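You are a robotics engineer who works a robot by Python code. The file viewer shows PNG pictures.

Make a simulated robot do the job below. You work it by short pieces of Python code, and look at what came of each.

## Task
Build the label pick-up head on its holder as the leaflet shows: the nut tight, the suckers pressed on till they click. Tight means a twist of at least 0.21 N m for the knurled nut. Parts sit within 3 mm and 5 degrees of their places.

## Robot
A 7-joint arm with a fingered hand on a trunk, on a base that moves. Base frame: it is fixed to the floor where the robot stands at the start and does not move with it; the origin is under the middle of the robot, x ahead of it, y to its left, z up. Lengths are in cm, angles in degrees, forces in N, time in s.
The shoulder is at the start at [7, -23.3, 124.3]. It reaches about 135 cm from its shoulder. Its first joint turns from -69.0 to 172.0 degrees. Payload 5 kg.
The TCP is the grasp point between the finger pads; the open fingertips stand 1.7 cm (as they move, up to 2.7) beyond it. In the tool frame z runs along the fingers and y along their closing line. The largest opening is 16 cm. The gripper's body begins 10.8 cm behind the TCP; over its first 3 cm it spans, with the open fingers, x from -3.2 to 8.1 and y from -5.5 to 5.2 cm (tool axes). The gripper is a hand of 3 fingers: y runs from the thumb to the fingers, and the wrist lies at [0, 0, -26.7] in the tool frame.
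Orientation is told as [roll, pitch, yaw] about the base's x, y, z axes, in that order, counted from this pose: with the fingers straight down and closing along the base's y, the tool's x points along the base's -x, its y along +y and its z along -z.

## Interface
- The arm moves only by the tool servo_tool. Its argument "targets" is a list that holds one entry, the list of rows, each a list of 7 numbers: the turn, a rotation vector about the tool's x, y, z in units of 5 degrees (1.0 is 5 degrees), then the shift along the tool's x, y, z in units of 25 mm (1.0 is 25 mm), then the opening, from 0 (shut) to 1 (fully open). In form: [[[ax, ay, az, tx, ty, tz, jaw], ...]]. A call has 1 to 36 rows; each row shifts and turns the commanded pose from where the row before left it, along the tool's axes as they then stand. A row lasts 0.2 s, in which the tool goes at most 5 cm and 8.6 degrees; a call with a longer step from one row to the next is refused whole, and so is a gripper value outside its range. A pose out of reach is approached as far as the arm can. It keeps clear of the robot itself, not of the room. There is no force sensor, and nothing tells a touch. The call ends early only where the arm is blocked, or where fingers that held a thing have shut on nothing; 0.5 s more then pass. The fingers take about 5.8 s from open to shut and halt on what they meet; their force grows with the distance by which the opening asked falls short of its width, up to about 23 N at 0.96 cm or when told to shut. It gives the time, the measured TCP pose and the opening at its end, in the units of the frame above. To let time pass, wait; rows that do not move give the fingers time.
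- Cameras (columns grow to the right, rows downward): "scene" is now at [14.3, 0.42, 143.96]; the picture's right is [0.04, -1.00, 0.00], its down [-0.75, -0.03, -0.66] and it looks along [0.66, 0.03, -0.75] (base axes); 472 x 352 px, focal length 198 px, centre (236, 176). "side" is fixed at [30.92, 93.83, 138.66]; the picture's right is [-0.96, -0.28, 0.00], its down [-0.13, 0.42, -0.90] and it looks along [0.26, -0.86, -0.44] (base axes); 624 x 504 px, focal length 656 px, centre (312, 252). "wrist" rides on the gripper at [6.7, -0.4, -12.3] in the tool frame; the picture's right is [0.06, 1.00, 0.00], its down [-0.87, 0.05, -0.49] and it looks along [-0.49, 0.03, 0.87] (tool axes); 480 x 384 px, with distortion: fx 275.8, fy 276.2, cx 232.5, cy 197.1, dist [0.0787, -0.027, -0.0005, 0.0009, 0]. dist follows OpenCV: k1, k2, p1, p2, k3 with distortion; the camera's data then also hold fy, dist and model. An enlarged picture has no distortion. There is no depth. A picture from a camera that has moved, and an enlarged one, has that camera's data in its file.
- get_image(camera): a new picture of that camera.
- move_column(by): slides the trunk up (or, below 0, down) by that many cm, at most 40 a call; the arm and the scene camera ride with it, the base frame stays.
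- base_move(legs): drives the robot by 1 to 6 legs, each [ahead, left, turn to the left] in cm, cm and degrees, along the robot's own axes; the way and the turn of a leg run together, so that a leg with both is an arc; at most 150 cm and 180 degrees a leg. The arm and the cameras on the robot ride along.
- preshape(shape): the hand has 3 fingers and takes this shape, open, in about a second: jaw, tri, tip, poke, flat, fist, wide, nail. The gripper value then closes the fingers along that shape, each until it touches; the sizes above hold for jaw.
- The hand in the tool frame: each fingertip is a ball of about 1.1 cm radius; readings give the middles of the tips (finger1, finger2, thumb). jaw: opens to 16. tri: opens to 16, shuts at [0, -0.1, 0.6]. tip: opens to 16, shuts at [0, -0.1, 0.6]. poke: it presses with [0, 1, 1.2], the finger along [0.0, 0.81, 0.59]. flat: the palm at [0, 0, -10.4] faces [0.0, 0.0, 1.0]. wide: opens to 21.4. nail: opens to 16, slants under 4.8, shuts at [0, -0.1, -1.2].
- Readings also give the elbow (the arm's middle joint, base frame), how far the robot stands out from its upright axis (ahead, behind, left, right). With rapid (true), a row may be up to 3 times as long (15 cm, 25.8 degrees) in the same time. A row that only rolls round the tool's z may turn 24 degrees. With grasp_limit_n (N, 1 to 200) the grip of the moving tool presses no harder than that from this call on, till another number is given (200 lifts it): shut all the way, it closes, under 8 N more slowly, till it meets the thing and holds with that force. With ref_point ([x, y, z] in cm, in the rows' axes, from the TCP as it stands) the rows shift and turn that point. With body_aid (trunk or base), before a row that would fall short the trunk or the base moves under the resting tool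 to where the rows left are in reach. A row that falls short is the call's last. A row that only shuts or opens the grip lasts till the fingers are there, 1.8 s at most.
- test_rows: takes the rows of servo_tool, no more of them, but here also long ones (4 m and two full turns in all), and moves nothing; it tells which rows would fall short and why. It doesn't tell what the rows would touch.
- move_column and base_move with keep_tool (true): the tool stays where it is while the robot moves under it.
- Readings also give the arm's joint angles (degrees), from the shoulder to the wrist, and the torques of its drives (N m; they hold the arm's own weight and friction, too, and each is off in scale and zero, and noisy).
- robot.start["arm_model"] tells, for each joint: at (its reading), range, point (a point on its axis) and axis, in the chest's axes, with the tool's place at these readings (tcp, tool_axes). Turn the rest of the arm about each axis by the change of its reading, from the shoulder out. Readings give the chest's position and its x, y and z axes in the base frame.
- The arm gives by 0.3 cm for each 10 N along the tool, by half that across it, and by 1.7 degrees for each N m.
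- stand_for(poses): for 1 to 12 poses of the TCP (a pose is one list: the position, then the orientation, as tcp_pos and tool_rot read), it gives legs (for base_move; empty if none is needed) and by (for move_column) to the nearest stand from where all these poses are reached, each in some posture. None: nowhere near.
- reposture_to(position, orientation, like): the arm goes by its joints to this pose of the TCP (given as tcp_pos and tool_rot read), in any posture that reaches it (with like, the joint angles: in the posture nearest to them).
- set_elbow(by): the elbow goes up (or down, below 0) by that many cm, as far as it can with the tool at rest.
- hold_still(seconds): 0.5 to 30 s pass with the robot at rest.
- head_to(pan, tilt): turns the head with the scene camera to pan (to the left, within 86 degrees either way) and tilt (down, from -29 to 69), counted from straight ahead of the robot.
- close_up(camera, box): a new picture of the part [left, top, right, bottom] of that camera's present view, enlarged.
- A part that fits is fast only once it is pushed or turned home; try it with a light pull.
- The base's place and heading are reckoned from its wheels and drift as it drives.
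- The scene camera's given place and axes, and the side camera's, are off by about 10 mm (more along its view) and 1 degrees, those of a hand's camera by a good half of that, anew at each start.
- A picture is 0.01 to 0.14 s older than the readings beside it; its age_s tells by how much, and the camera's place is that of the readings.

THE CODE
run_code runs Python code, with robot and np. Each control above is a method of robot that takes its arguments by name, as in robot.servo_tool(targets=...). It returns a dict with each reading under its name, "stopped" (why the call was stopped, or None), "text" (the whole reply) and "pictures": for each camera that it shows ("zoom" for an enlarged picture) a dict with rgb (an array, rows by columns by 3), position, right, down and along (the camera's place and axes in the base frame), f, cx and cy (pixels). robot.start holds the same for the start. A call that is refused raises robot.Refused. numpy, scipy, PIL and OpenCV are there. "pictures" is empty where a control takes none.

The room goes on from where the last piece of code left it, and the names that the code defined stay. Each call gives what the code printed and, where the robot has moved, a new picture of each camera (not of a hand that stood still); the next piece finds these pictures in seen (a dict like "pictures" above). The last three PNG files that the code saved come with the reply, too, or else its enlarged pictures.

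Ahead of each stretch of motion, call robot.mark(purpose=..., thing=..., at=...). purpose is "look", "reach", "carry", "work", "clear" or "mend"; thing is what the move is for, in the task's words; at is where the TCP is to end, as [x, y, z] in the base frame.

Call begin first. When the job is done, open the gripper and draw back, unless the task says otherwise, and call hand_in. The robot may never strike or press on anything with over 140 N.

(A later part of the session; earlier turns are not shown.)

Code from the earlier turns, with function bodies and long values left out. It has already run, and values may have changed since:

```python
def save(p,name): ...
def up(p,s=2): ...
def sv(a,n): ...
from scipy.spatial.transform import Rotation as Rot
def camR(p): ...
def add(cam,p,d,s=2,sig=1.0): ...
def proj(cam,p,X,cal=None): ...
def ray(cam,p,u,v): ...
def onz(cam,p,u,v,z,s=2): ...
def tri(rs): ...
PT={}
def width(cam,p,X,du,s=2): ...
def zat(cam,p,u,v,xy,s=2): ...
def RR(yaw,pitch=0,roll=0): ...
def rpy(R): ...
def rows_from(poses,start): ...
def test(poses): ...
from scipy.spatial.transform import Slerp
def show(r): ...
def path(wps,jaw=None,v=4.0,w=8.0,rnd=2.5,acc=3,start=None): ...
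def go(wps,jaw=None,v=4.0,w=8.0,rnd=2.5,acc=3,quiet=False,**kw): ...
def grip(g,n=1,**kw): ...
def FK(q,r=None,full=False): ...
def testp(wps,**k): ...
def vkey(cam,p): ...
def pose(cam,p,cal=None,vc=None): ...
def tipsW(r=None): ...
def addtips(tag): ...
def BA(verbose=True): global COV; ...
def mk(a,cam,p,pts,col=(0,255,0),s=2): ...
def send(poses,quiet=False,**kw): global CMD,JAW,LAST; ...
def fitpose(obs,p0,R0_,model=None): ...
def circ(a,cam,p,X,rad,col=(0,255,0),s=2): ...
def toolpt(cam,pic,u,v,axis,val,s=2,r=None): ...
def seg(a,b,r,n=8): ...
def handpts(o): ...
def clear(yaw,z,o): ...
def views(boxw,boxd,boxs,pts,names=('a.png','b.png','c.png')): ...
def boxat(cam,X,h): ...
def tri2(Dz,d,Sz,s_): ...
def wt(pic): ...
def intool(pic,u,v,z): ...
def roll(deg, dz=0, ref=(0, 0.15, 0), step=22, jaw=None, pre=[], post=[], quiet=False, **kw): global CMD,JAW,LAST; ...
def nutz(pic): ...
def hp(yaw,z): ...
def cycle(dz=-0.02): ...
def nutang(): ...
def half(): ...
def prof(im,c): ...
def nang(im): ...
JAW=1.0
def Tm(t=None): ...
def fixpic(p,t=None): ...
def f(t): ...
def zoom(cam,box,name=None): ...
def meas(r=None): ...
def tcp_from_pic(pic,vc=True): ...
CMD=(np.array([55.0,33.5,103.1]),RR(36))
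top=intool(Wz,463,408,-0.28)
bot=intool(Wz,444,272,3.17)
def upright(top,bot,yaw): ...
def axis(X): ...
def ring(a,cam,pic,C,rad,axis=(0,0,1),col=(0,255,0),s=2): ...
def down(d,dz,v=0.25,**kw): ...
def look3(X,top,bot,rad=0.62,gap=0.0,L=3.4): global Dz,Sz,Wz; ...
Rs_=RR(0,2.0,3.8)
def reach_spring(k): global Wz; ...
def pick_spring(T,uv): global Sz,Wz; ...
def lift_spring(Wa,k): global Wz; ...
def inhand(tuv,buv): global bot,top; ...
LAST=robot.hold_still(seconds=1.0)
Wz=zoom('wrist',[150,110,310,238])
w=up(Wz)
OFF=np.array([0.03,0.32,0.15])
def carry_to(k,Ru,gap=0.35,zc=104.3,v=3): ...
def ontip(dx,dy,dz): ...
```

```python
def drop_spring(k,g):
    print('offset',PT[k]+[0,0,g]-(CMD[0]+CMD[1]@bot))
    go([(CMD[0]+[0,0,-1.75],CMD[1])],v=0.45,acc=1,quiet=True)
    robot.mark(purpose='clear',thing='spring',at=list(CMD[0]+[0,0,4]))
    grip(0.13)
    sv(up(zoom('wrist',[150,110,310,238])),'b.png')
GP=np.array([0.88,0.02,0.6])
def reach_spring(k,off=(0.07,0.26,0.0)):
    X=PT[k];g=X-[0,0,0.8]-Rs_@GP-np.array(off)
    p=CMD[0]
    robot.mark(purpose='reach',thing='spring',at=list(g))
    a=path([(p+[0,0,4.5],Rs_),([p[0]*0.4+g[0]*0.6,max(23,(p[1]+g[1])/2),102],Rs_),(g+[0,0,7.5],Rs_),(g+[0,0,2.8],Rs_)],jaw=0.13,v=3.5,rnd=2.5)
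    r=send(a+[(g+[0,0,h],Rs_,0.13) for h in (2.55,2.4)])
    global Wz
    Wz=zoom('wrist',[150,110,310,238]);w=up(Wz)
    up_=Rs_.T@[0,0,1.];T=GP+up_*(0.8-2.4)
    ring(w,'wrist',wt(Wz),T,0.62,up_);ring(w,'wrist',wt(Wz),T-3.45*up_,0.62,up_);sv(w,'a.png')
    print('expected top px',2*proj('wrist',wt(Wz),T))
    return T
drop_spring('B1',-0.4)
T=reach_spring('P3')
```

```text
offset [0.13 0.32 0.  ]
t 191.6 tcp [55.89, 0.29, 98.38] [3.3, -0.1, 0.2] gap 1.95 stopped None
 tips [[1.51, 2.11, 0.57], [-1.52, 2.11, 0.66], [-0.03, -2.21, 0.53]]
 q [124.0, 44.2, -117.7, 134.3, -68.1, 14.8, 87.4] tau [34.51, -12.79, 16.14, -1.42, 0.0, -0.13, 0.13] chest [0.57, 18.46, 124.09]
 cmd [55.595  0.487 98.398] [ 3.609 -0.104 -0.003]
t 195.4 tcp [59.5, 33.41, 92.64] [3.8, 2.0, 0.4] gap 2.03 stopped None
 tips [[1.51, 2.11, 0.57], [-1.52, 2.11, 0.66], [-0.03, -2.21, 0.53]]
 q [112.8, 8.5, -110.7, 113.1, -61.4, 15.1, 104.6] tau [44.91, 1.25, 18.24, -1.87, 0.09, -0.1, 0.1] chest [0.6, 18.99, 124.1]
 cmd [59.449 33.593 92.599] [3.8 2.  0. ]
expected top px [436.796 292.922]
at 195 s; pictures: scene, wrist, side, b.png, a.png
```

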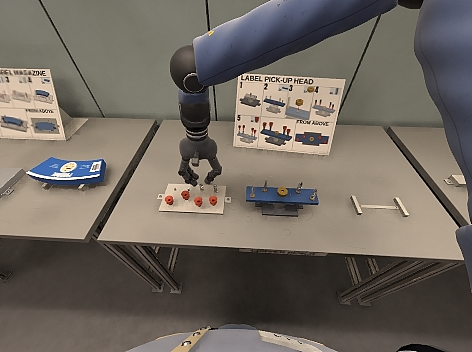

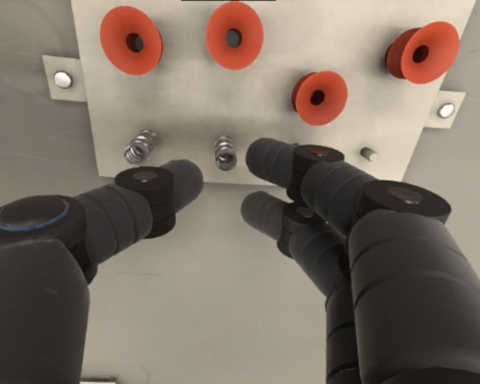

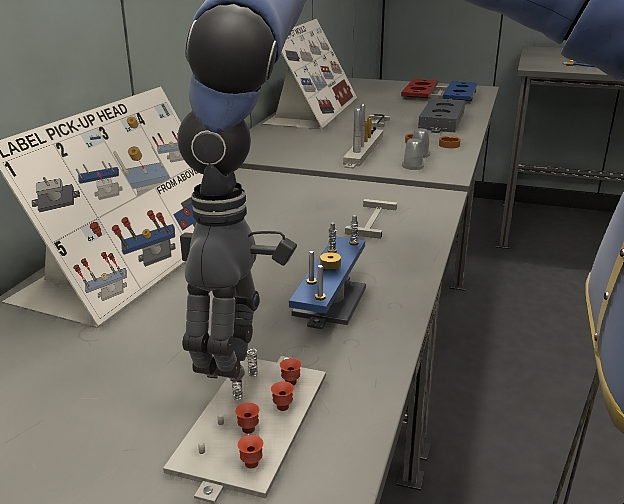

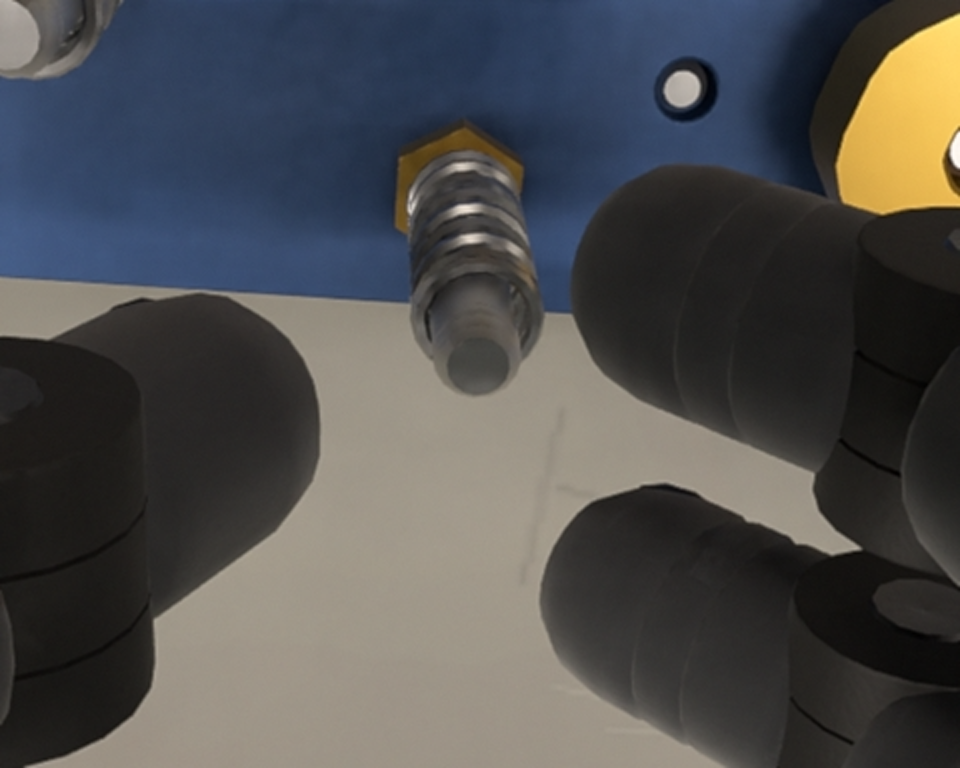

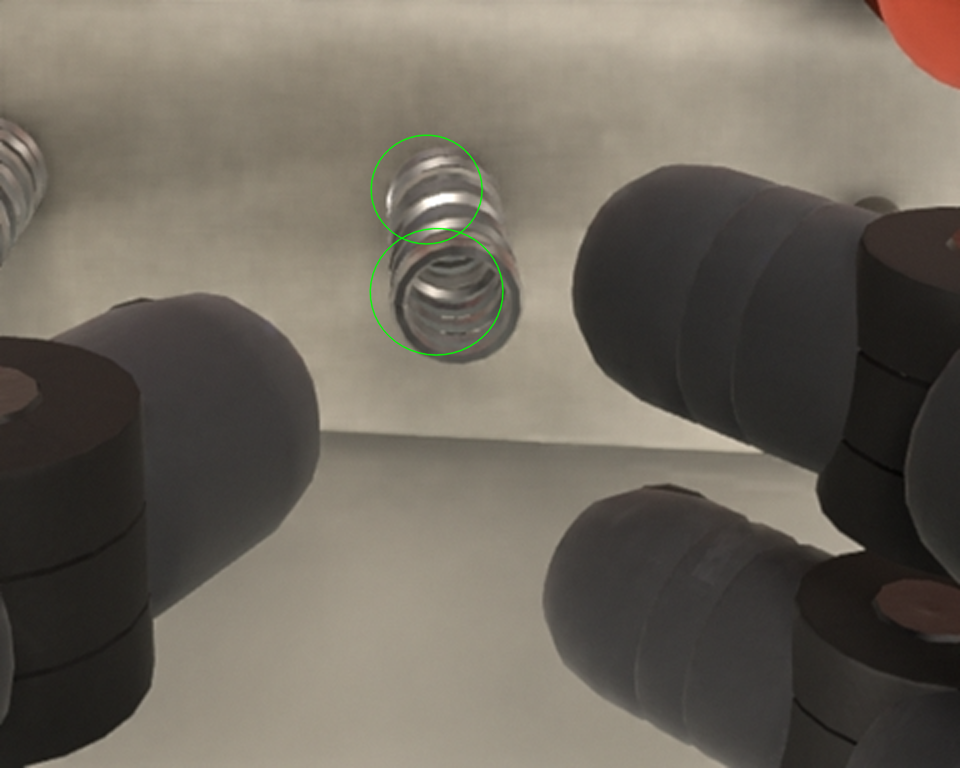

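```python
Wa=pick_spring(T,(454,301));lift_spring(Wa,'C1')
```

```text
corr [0.07  0.164 0.   ]
t 198.4 tcp [59.56, 33.55, 90.13] [3.8, 2.0, 0.3] gap 0.36 stopped None
 tips [[1.52, 1.47, 0.7], [-1.55, 0.65, 0.44], [-0.01, -1.16, 0.35]]
 q [111.2, 7.7, -112.1, 112.6, -60.4, 13.2, 104.5] tau [45.06, 1.15, 17.65, -1.12, 0.04, -0.03, 0.12] chest [0.6, 19.0, 124.15]
 cmd [59.519 33.757 90.199] [3.8 2.  0. ]
t 199.9 tcp [59.71, 33.62, 92.51] [3.8, 2.0, 0.3] gap 0.37 stopped None
 tips [[1.52, 1.47, 0.7], [-1.55, 0.65, 0.44], [-0.01, -1.16, 0.35]]
 q [112.6, 8.1, -110.6, 112.7, -61.5, 15.1, 104.6] tau [44.47, 0.95, 18.21, -1.51, -0.07, 0.06, 0.13] chest [0.59, 18.99, 124.15]
 cmd [59.519 33.757 92.599] [3.8 2.  0. ]
[446.475 391.864]
[433.348 257.677]
at 200 s; pictures: scene, wrist, side, a.png, b.png
```

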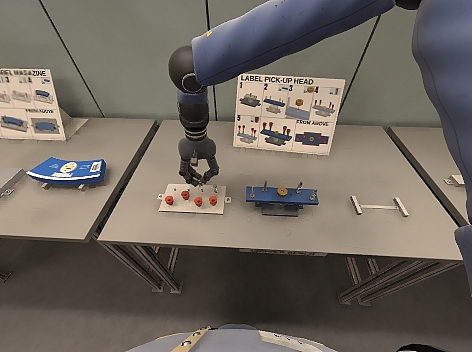

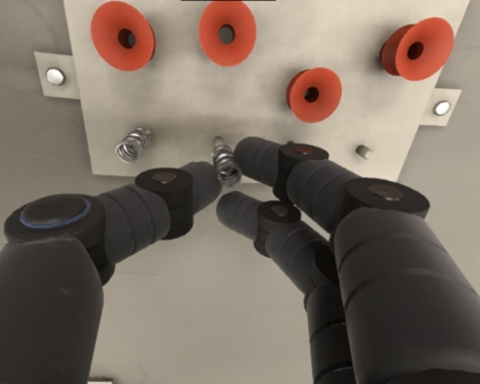

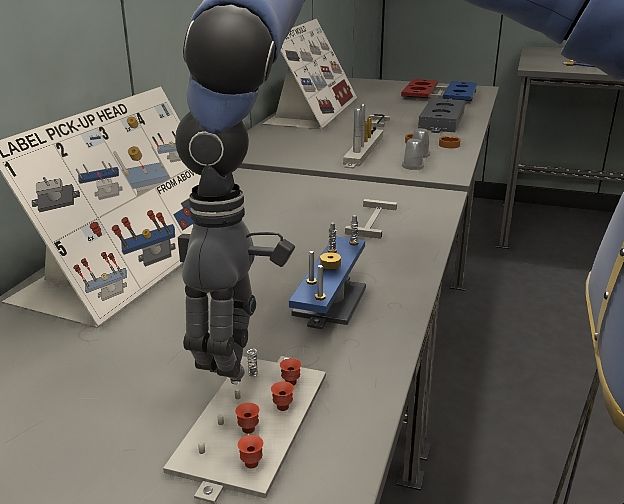

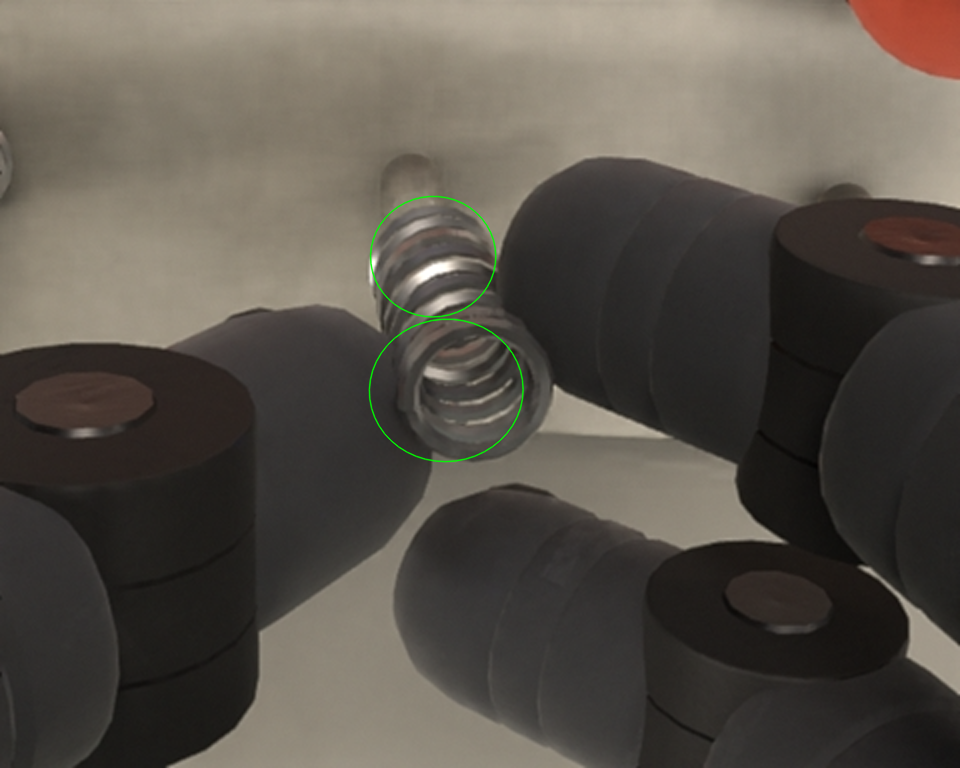

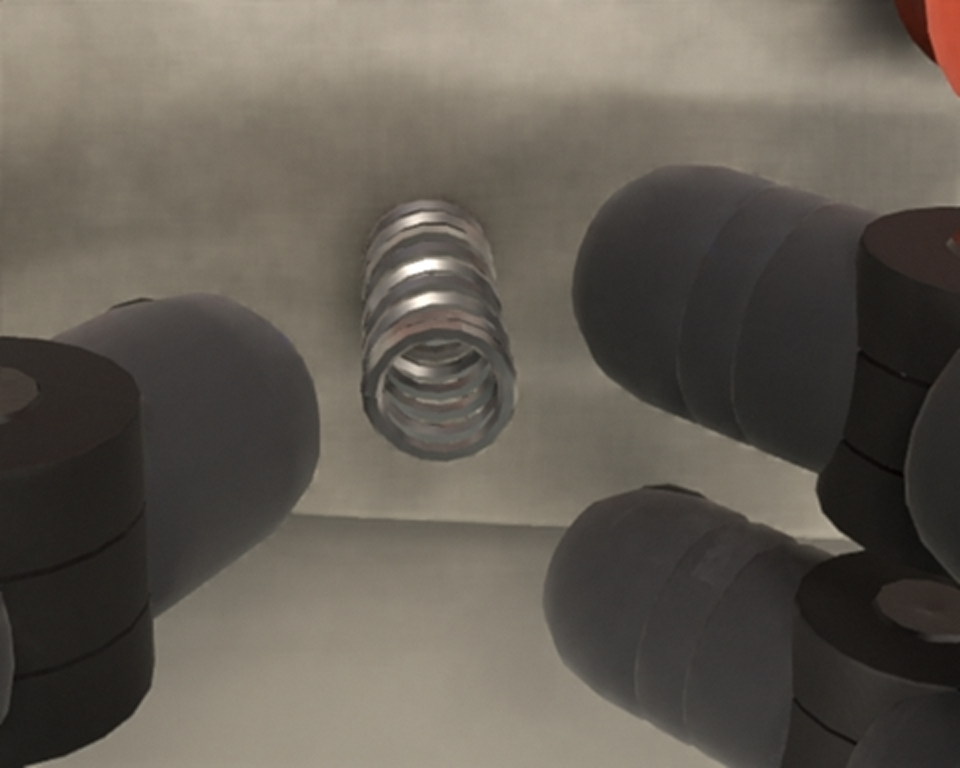

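```python
inhand((475,390),(432,261))
OFF=np.array([0.1,0.3,0.02])
r=carry_to('C1',upright(top,bot,0),zc=103.8)
look3(PT['C1'],top,bot,gap=0.35)
```

```text
[ 0.94   0.302 -0.2  ] [ 0.749 -0.167  3.25 ] [7.743 3.137 0.212]
t 204.1 tcp [56.5, 11.3, 100.83] [7.5, 3.2, 0.4] gap 0.3 stopped None
 tips [[1.57, 1.38, 0.71], [-1.55, 0.65, 0.44], [0.08, -1.31, 0.5]]
 q [121.2, 35.3, -111.5, 129.5, -64.1, 20.2, 94.8] tau [37.81, -7.62, 16.77, -2.06, 0.27, -0.1, 0.21] chest [0.49, 18.7, 124.18]
 cmd [ 56.304  11.524 100.838] [7.743 3.137 0.212]
px/cm wrist 202.519043859402 side 141.7553883810029 scene 136.27168808281385
at 204 s; pictures: scene, wrist, side, a.png
```

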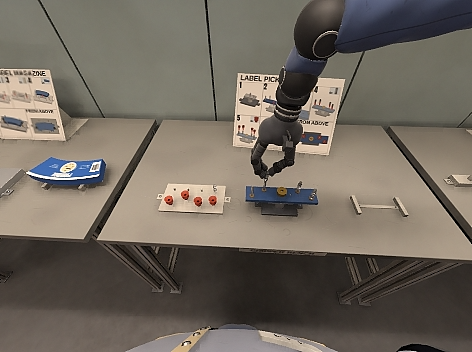

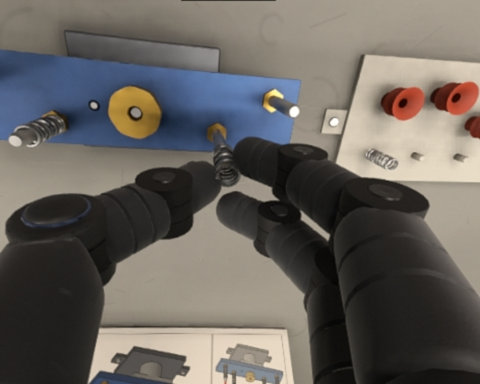

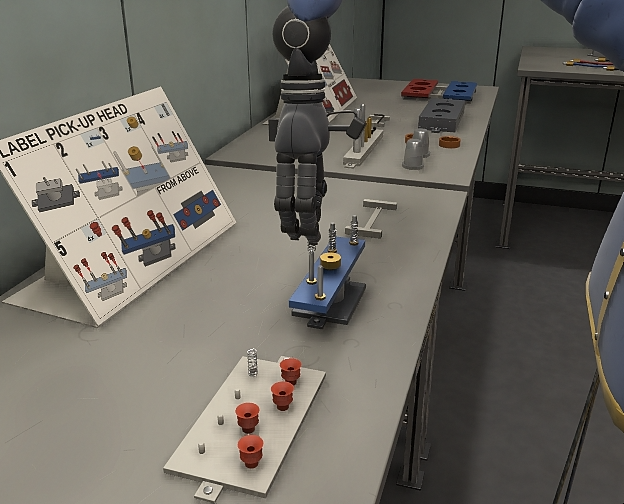

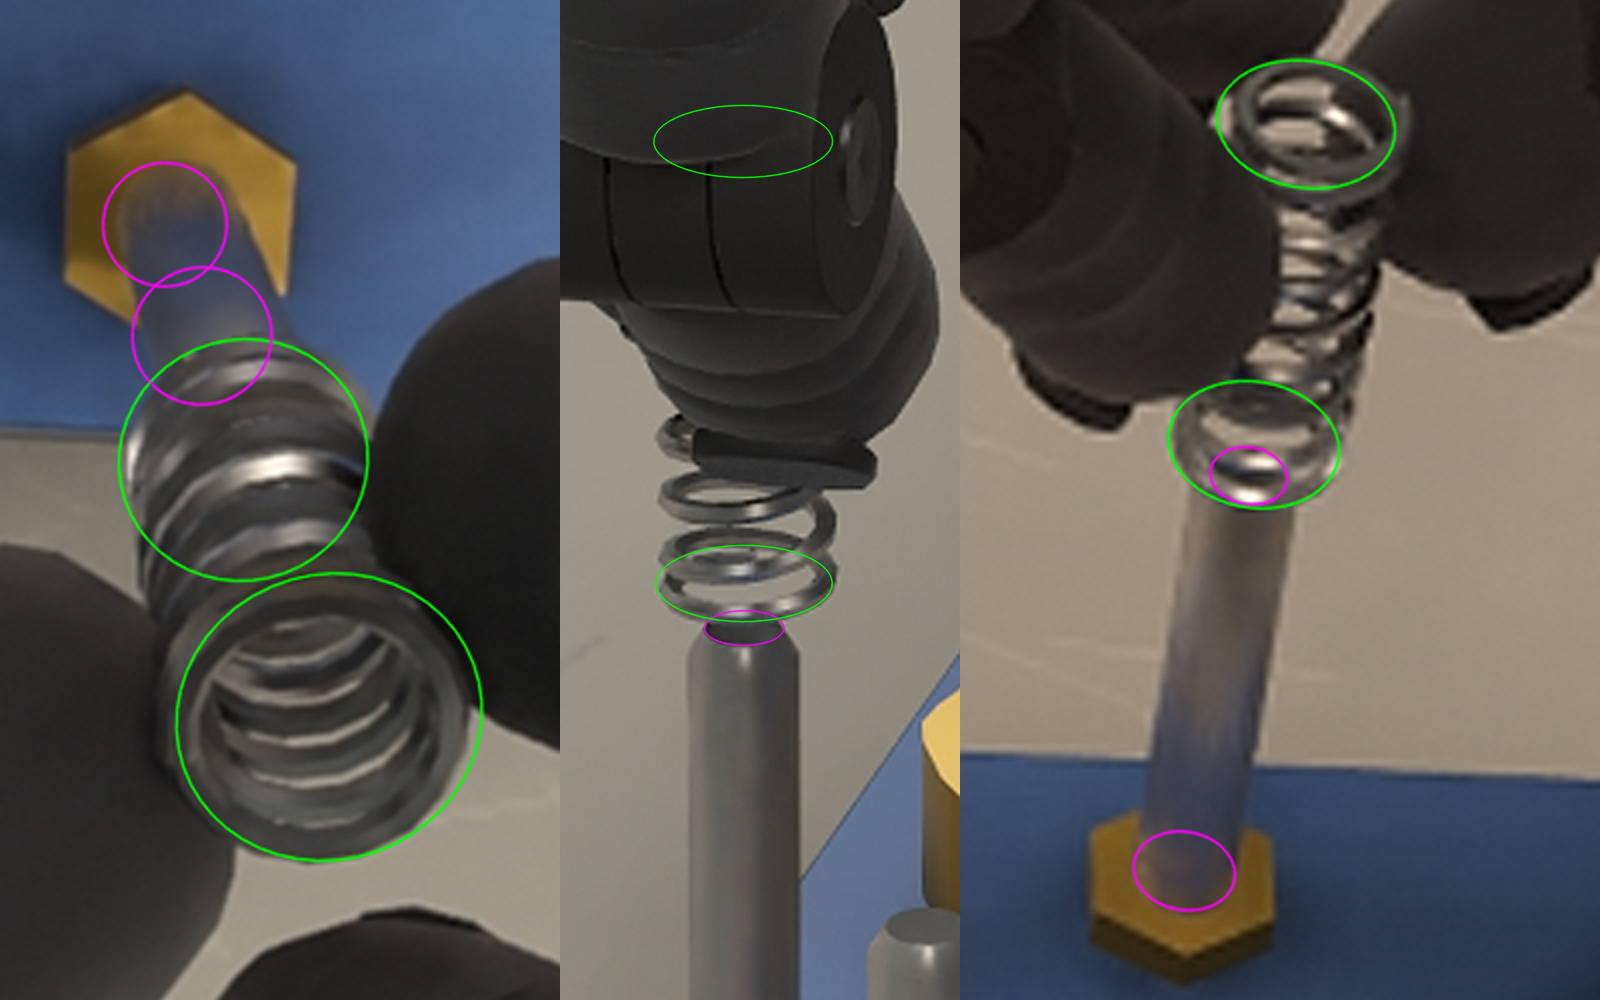

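```python
p,R=CMD
r=send([(p+[0,0.03,-h],R,JAW) for h in (0.15,0.35,0.55,0.8,1.15,1.55,1.95,2.3,2.5)])
look3(PT['C1'],top,bot,gap=-2.15)
```

```text
t 206.2 tcp [56.43, 11.42, 98.35] [7.4, 3.2, 0.3] gap 0.3 stopped None
 tips [[1.57, 1.38, 0.71], [-1.55, 0.65, 0.44], [0.08, -1.31, 0.5]]
 q [119.3, 34.8, -112.8, 129.8, -63.1, 17.5, 94.8] tau [37.8, -7.93, 17.16, -1.17, 0.31, -0.06, 0.13] chest [0.52, 18.63, 124.23]
 cmd [56.304 11.554 98.338] [7.743 3.137 0.212]
px/cm wrist 202.519043859402 side 141.7553883810029 scene 136.17377232649983
at 206 s; pictures: scene, wrist, side, a.png
```

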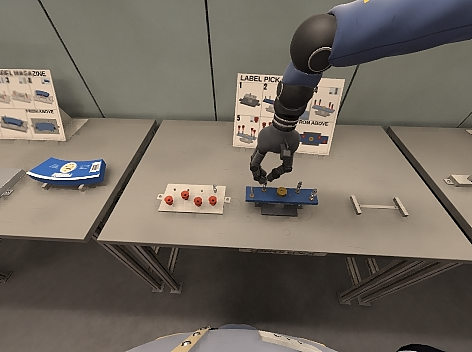

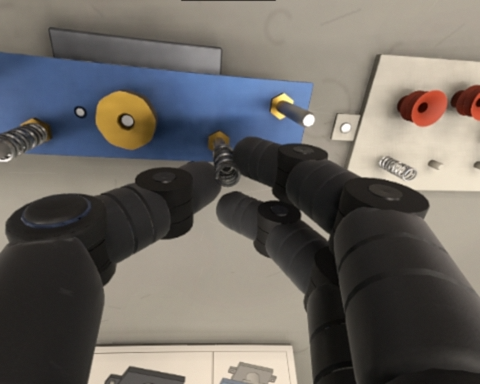

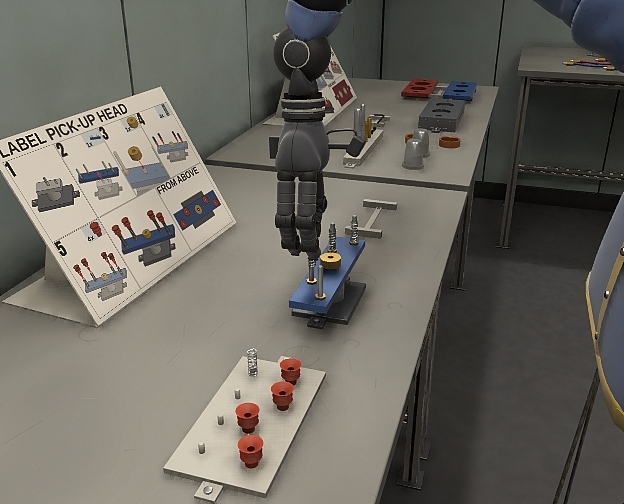

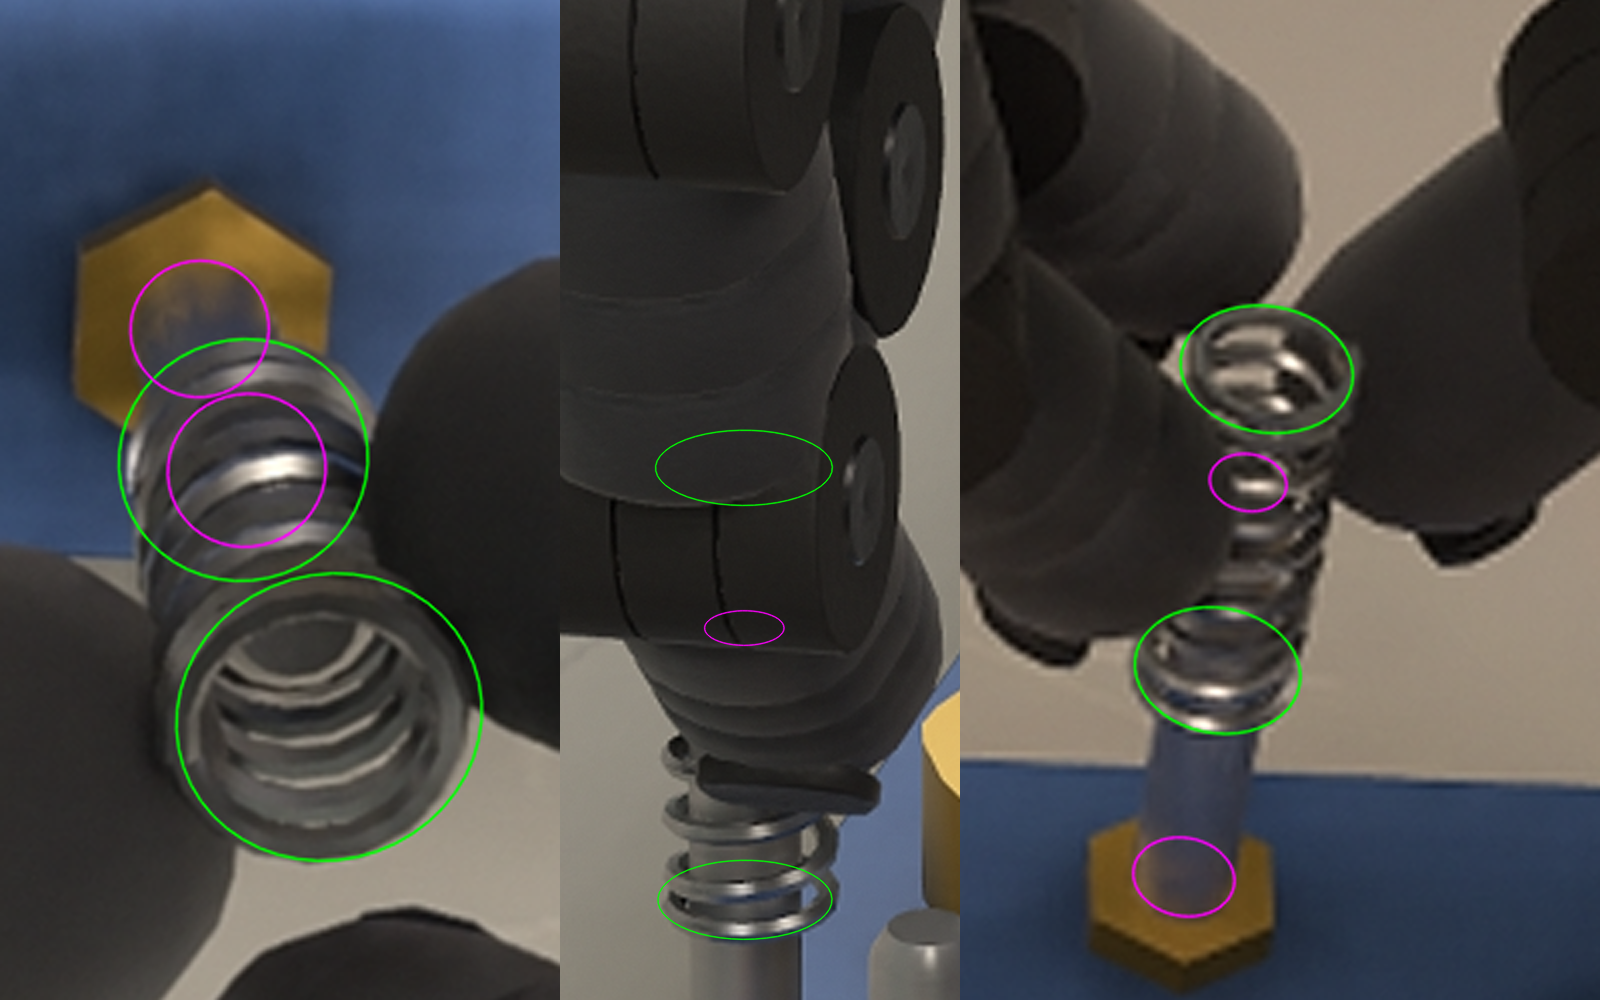

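```python
robot.mark(purpose='clear',thing='spring',at=list(CMD[0]+[0,0,4]))
r=grip(0.13,quiet=True)
sv(up(zoom('wrist',[150,110,310,238])),'b.png')
GP=np.array([0.84,0.02,0.6])
T=reach_spring('P4',off=(0.04,0.15,-0.02))
```

```text
t 210.8 tcp [59.48, 28.61, 92.54] [3.7, 2.0, 0.1] gap 2.06 stopped None
 tips [[1.5, 2.02, 0.65], [-1.47, 2.07, 0.62], [-0.05, -2.22, 0.49]]
 q [112.9, 13.1, -111.6, 116.7, -61.7, 13.7, 103.2] tau [44.01, -0.4, 17.7, -1.13, 0.06, -0.16, 0.15] chest [0.6, 18.88, 124.24]
 cmd [59.341 28.733 92.62 ] [3.8 2.  0. ]
expected top px [436.601 296.942]
at 211 s; pictures: scene, wrist, side, b.png, a.png
```

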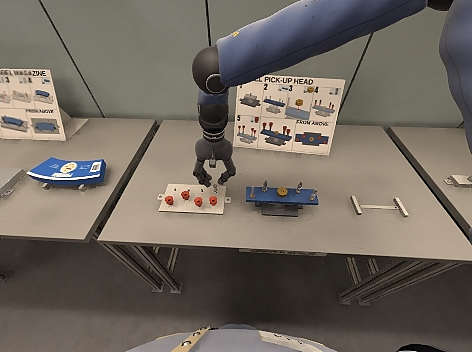

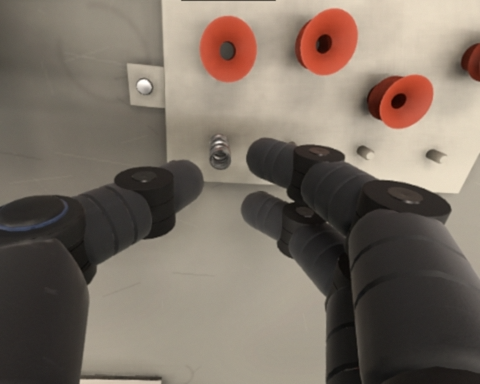

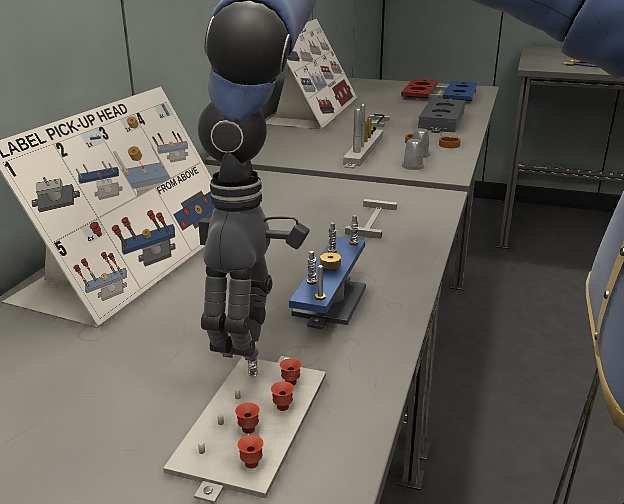

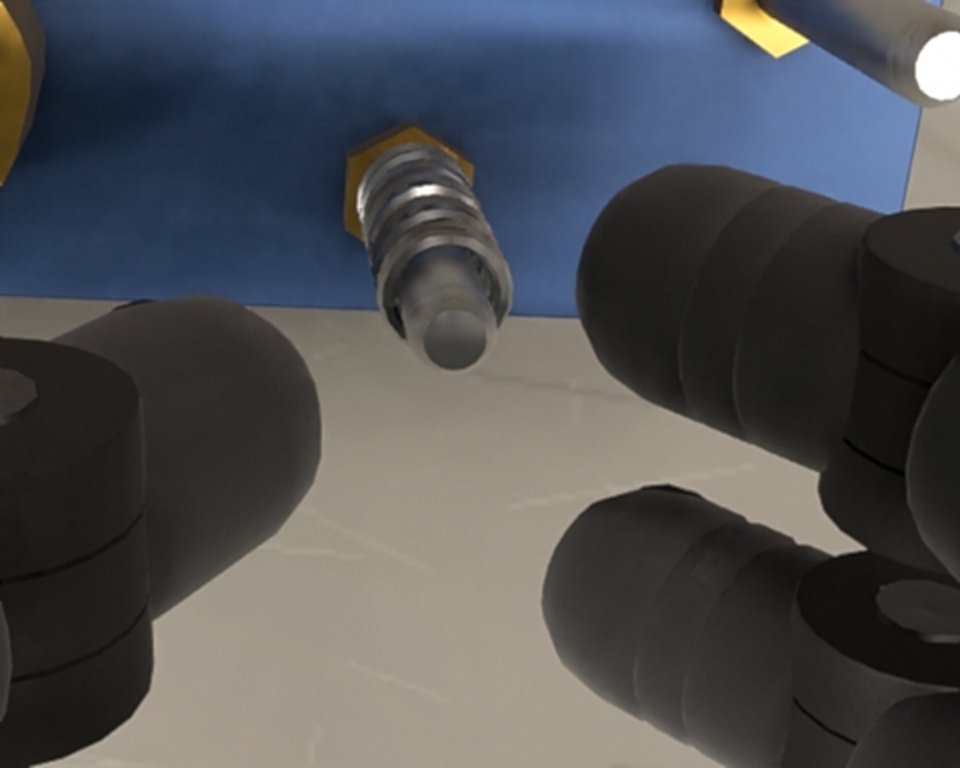

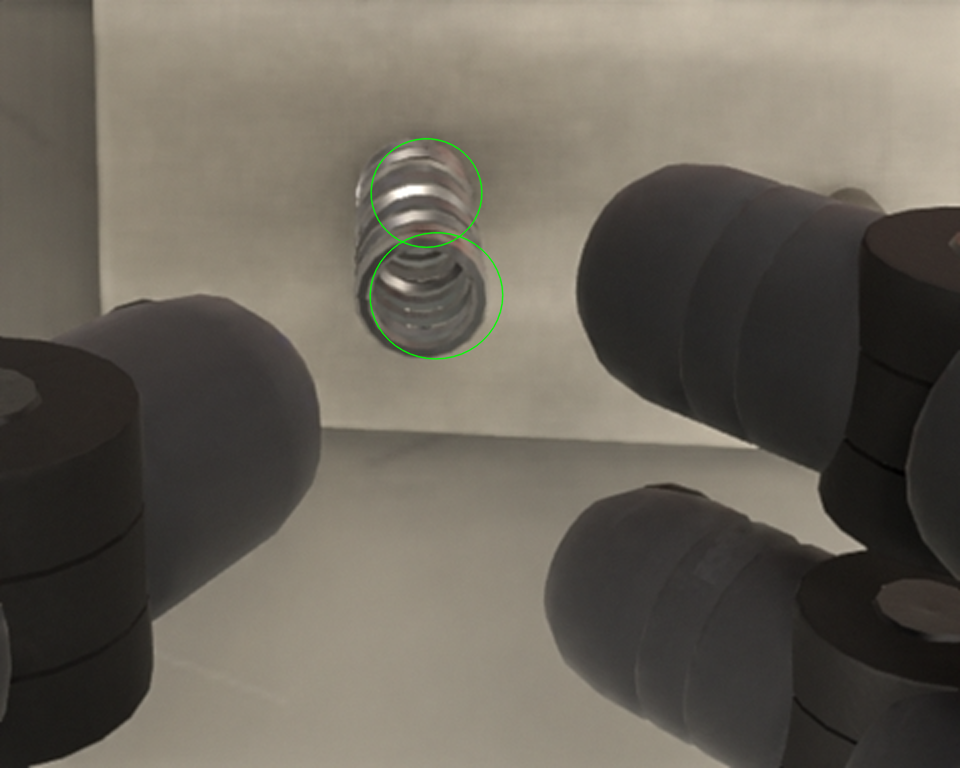

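```python
Wa=pick_spring(T,(420,295));lift_spring(Wa,'D1')
```

```text
corr [-0.01  -0.155  0.   ]
t 213.6 tcp [59.62, 28.39, 90.12] [3.7, 1.9, 0.0] gap 0.24 stopped None
 tips [[1.53, 1.52, 0.72], [-1.46, 0.73, 0.51], [0.03, -1.25, 0.48]]
 q [111.1, 13.0, -112.5, 116.6, -61.3, 11.6, 102.7] tau [44.17, -0.25, 17.52, -0.58, -0.11, -0.05, 0.14] chest [0.61, 18.88, 124.24]
 cmd [59.331 28.578 90.22 ] [3.8 2.  0. ]
t 215.3 tcp [59.48, 28.4, 92.66] [3.7, 1.9, 0.0] gap 0.13 stopped None
 tips [[1.52, 1.41, 0.69], [-1.46, 0.73, 0.51], [0.0, -1.22, 0.43]]
 q [113.1, 13.3, -111.6, 116.9, -61.7, 13.8, 103.2] tau [43.29, -0.67, 17.79, -1.37, -0.1, -0.03, 0.15] chest [0.6, 18.88, 124.22]
 cmd [59.331 28.578 92.62 ] [3.8 2.  0. ]
[446.235 396.379]
[433.169 261.511]
at 215 s; pictures: scene, wrist, side, a.png, b.png
```

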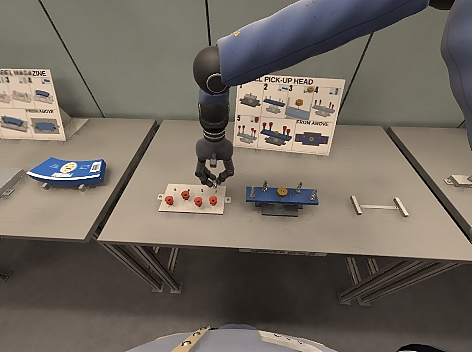

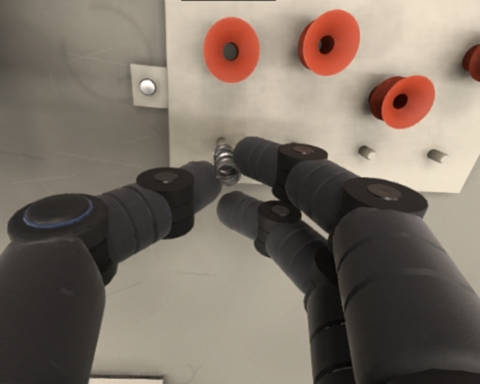

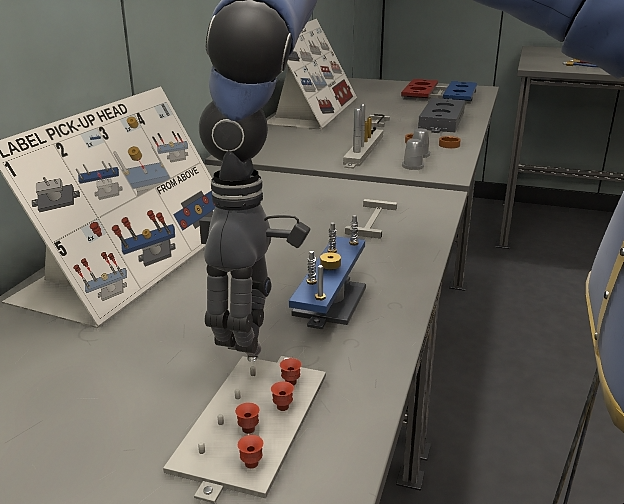

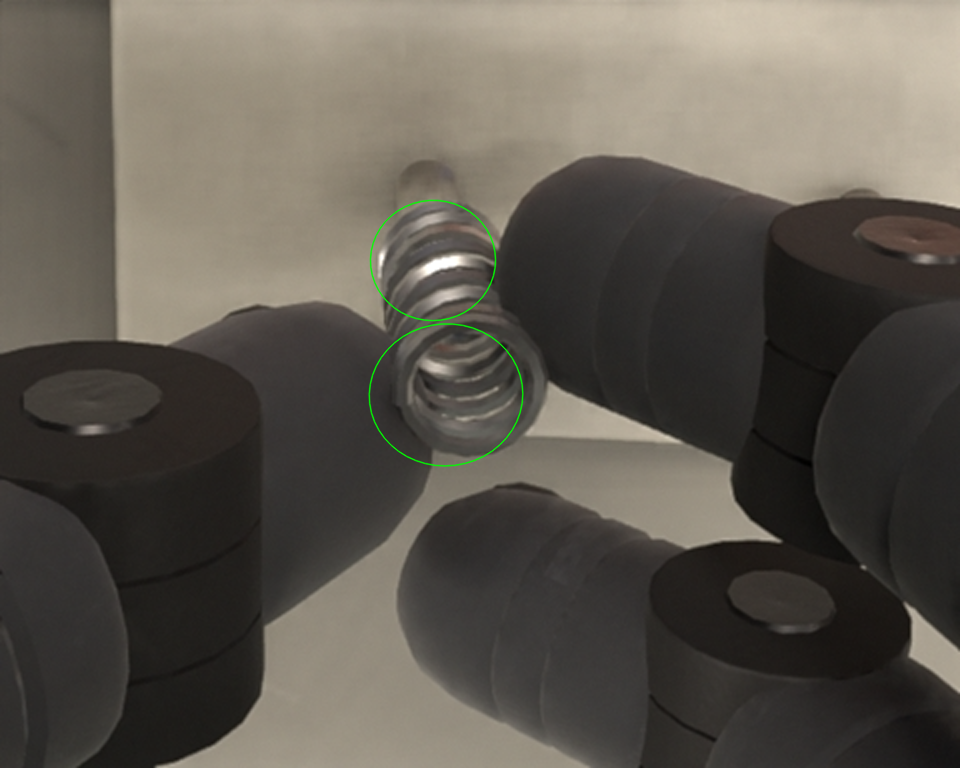

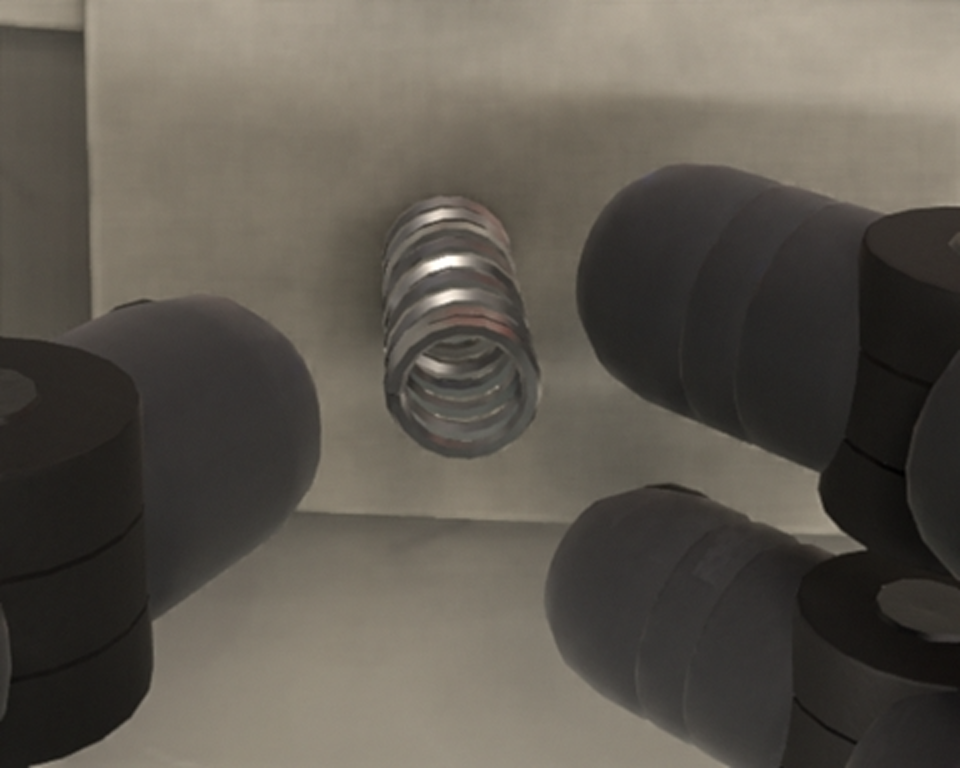

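```python
inhand((469,385),(440,259))
OFF=np.array([0.09,0.27,0.02])
r=carry_to('D1',upright(top,bot,0),zc=104.2,v=2.5)
look3(PT['D1'],top,bot,gap=0.35)
```

```text
[ 0.981  0.251 -0.2  ] [ 0.775 -0.089  3.25 ] [5.631 3.396 0.167]
t 218.9 tcp [53.94, 15.42, 100.74] [5.5, 3.6, 0.2] gap 0.17 stopped None
 tips [[1.52, 1.41, 0.69], [-1.46, 0.73, 0.51], [0.0, -1.22, 0.43]]
 q [120.6, 29.7, -109.3, 130.6, -64.0, 20.2, 101.6] tau [38.45, -5.78, 16.17, -2.31, 0.2, -0.09, 0.13] chest [0.48, 18.69, 124.17]
 cmd [ 53.866  15.661 100.826] [5.631 3.396 0.167]
px/cm wrist 202.6459549738245 side 149.84583396873708 scene 139.6225915788518
at 219 s; pictures: scene, wrist, side, a.png
```

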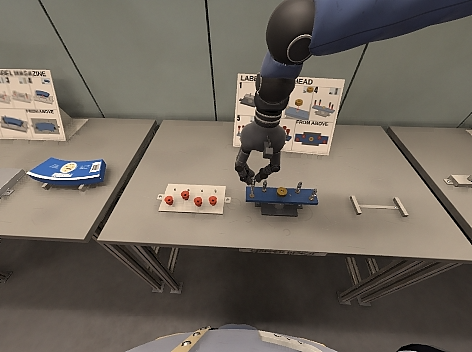

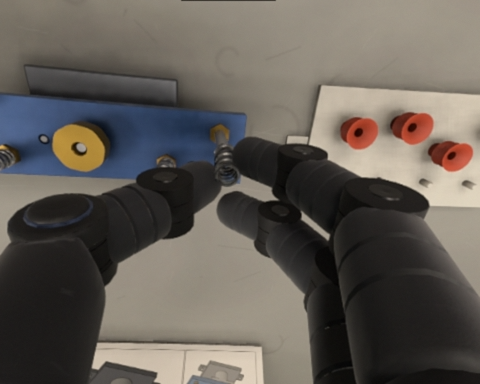

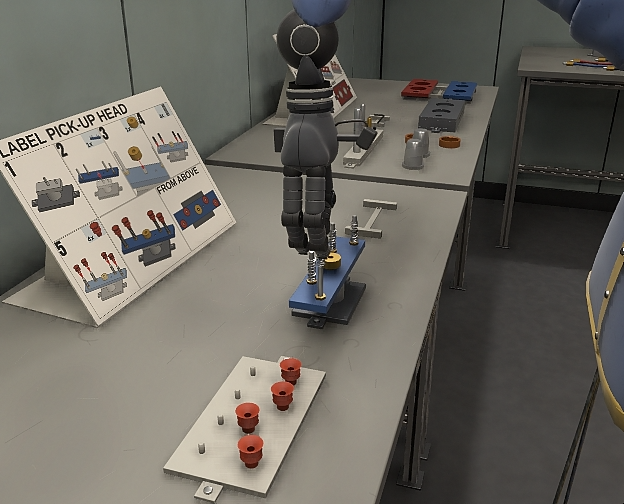

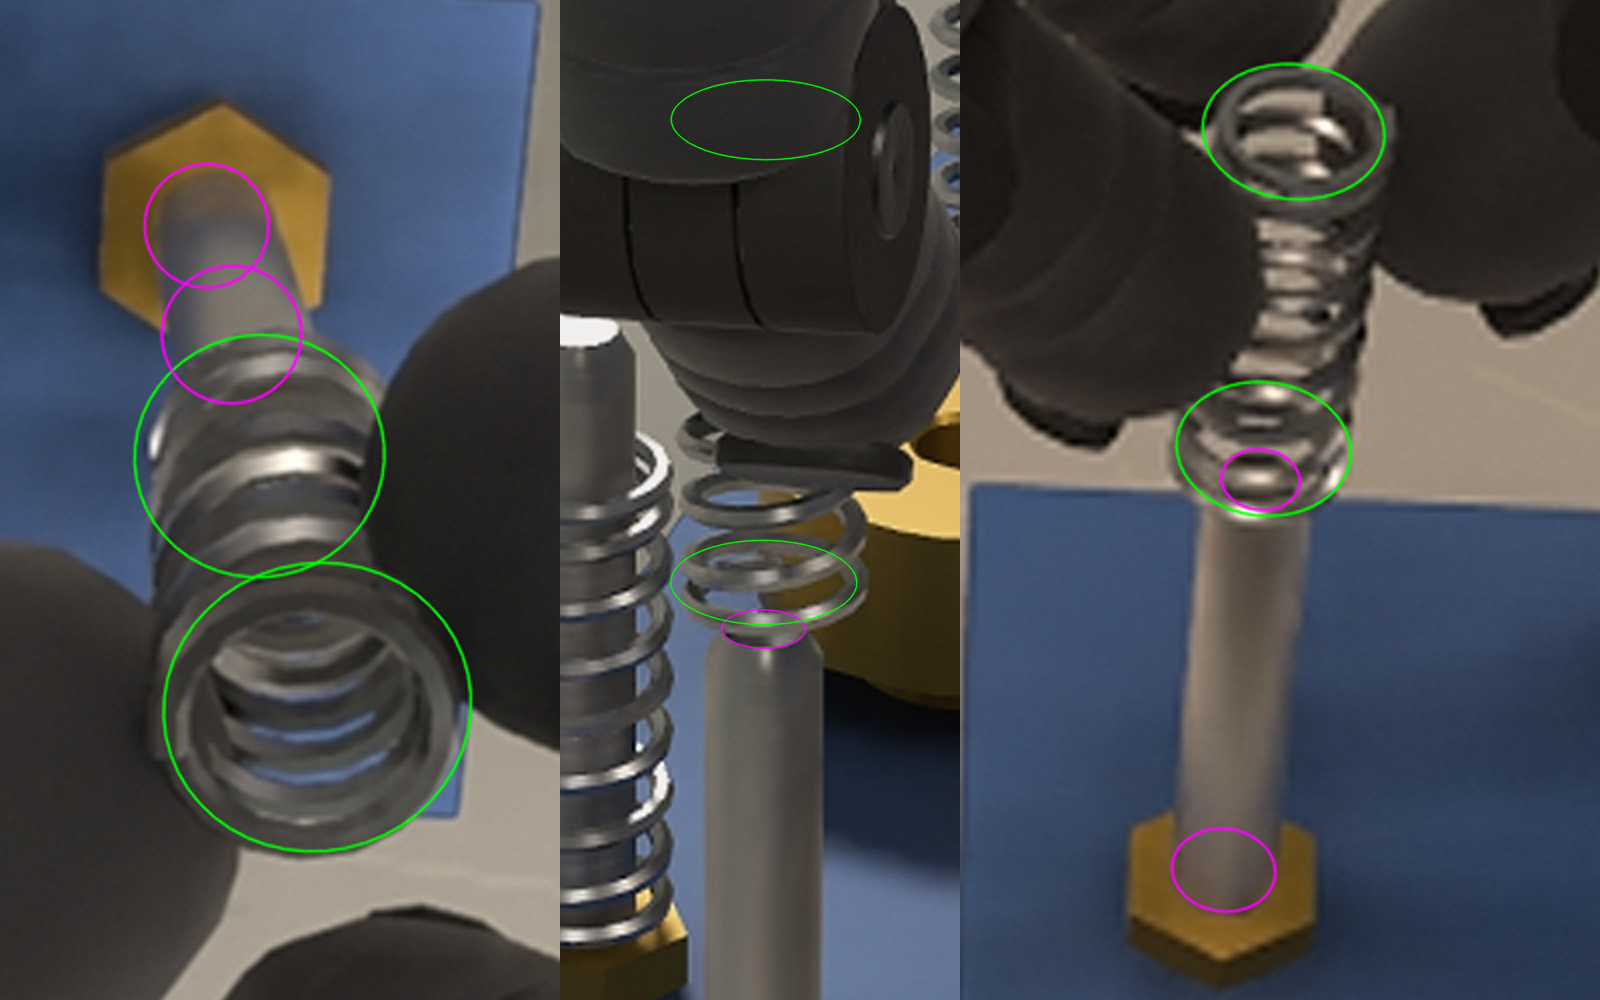

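```python
p,R=CMD
r=send([(p+[0.03,0.0,-h],R,JAW) for h in (0.1,0.3,0.5,0.8,1.15,1.55,1.95,2.3,2.5)])
look3(PT['D1'],top,bot,gap=-2.2)
K1=PT['K1'];Dk=zoom('side',boxat('side',K1-[0,0,1.3],28));a=up(Dk)
for h,rad in ((0,1.39),(-1.0,1.22),(-1.65,1.22),(-2.83,0.735),(-0.8,0.42)): ring(a,'side',Dk,K1+[0,0,h],rad)
sv(a,'b.png')
```

```text
t 221.0 tcp [54.17, 15.52, 98.3] [5.4, 3.6, 0.2] gap 0.17 stopped None
 tips [[1.52, 1.41, 0.69], [-1.46, 0.73, 0.51], [0.0, -1.22, 0.43]]
 q [118.9, 29.2, -110.8, 130.6, -63.1, 17.5, 101.5] tau [38.57, -5.48, 16.57, -1.79, 0.17, -0.14, 0.07] chest [0.48, 18.71, 124.17]
 cmd [53.896 15.661 98.326] [5.631 3.396 0.167]
px/cm wrist 202.6459549738245 side 149.84583396873708 scene 139.6374115668781
at 221 s; pictures: scene, wrist, side, a.png, b.png
```

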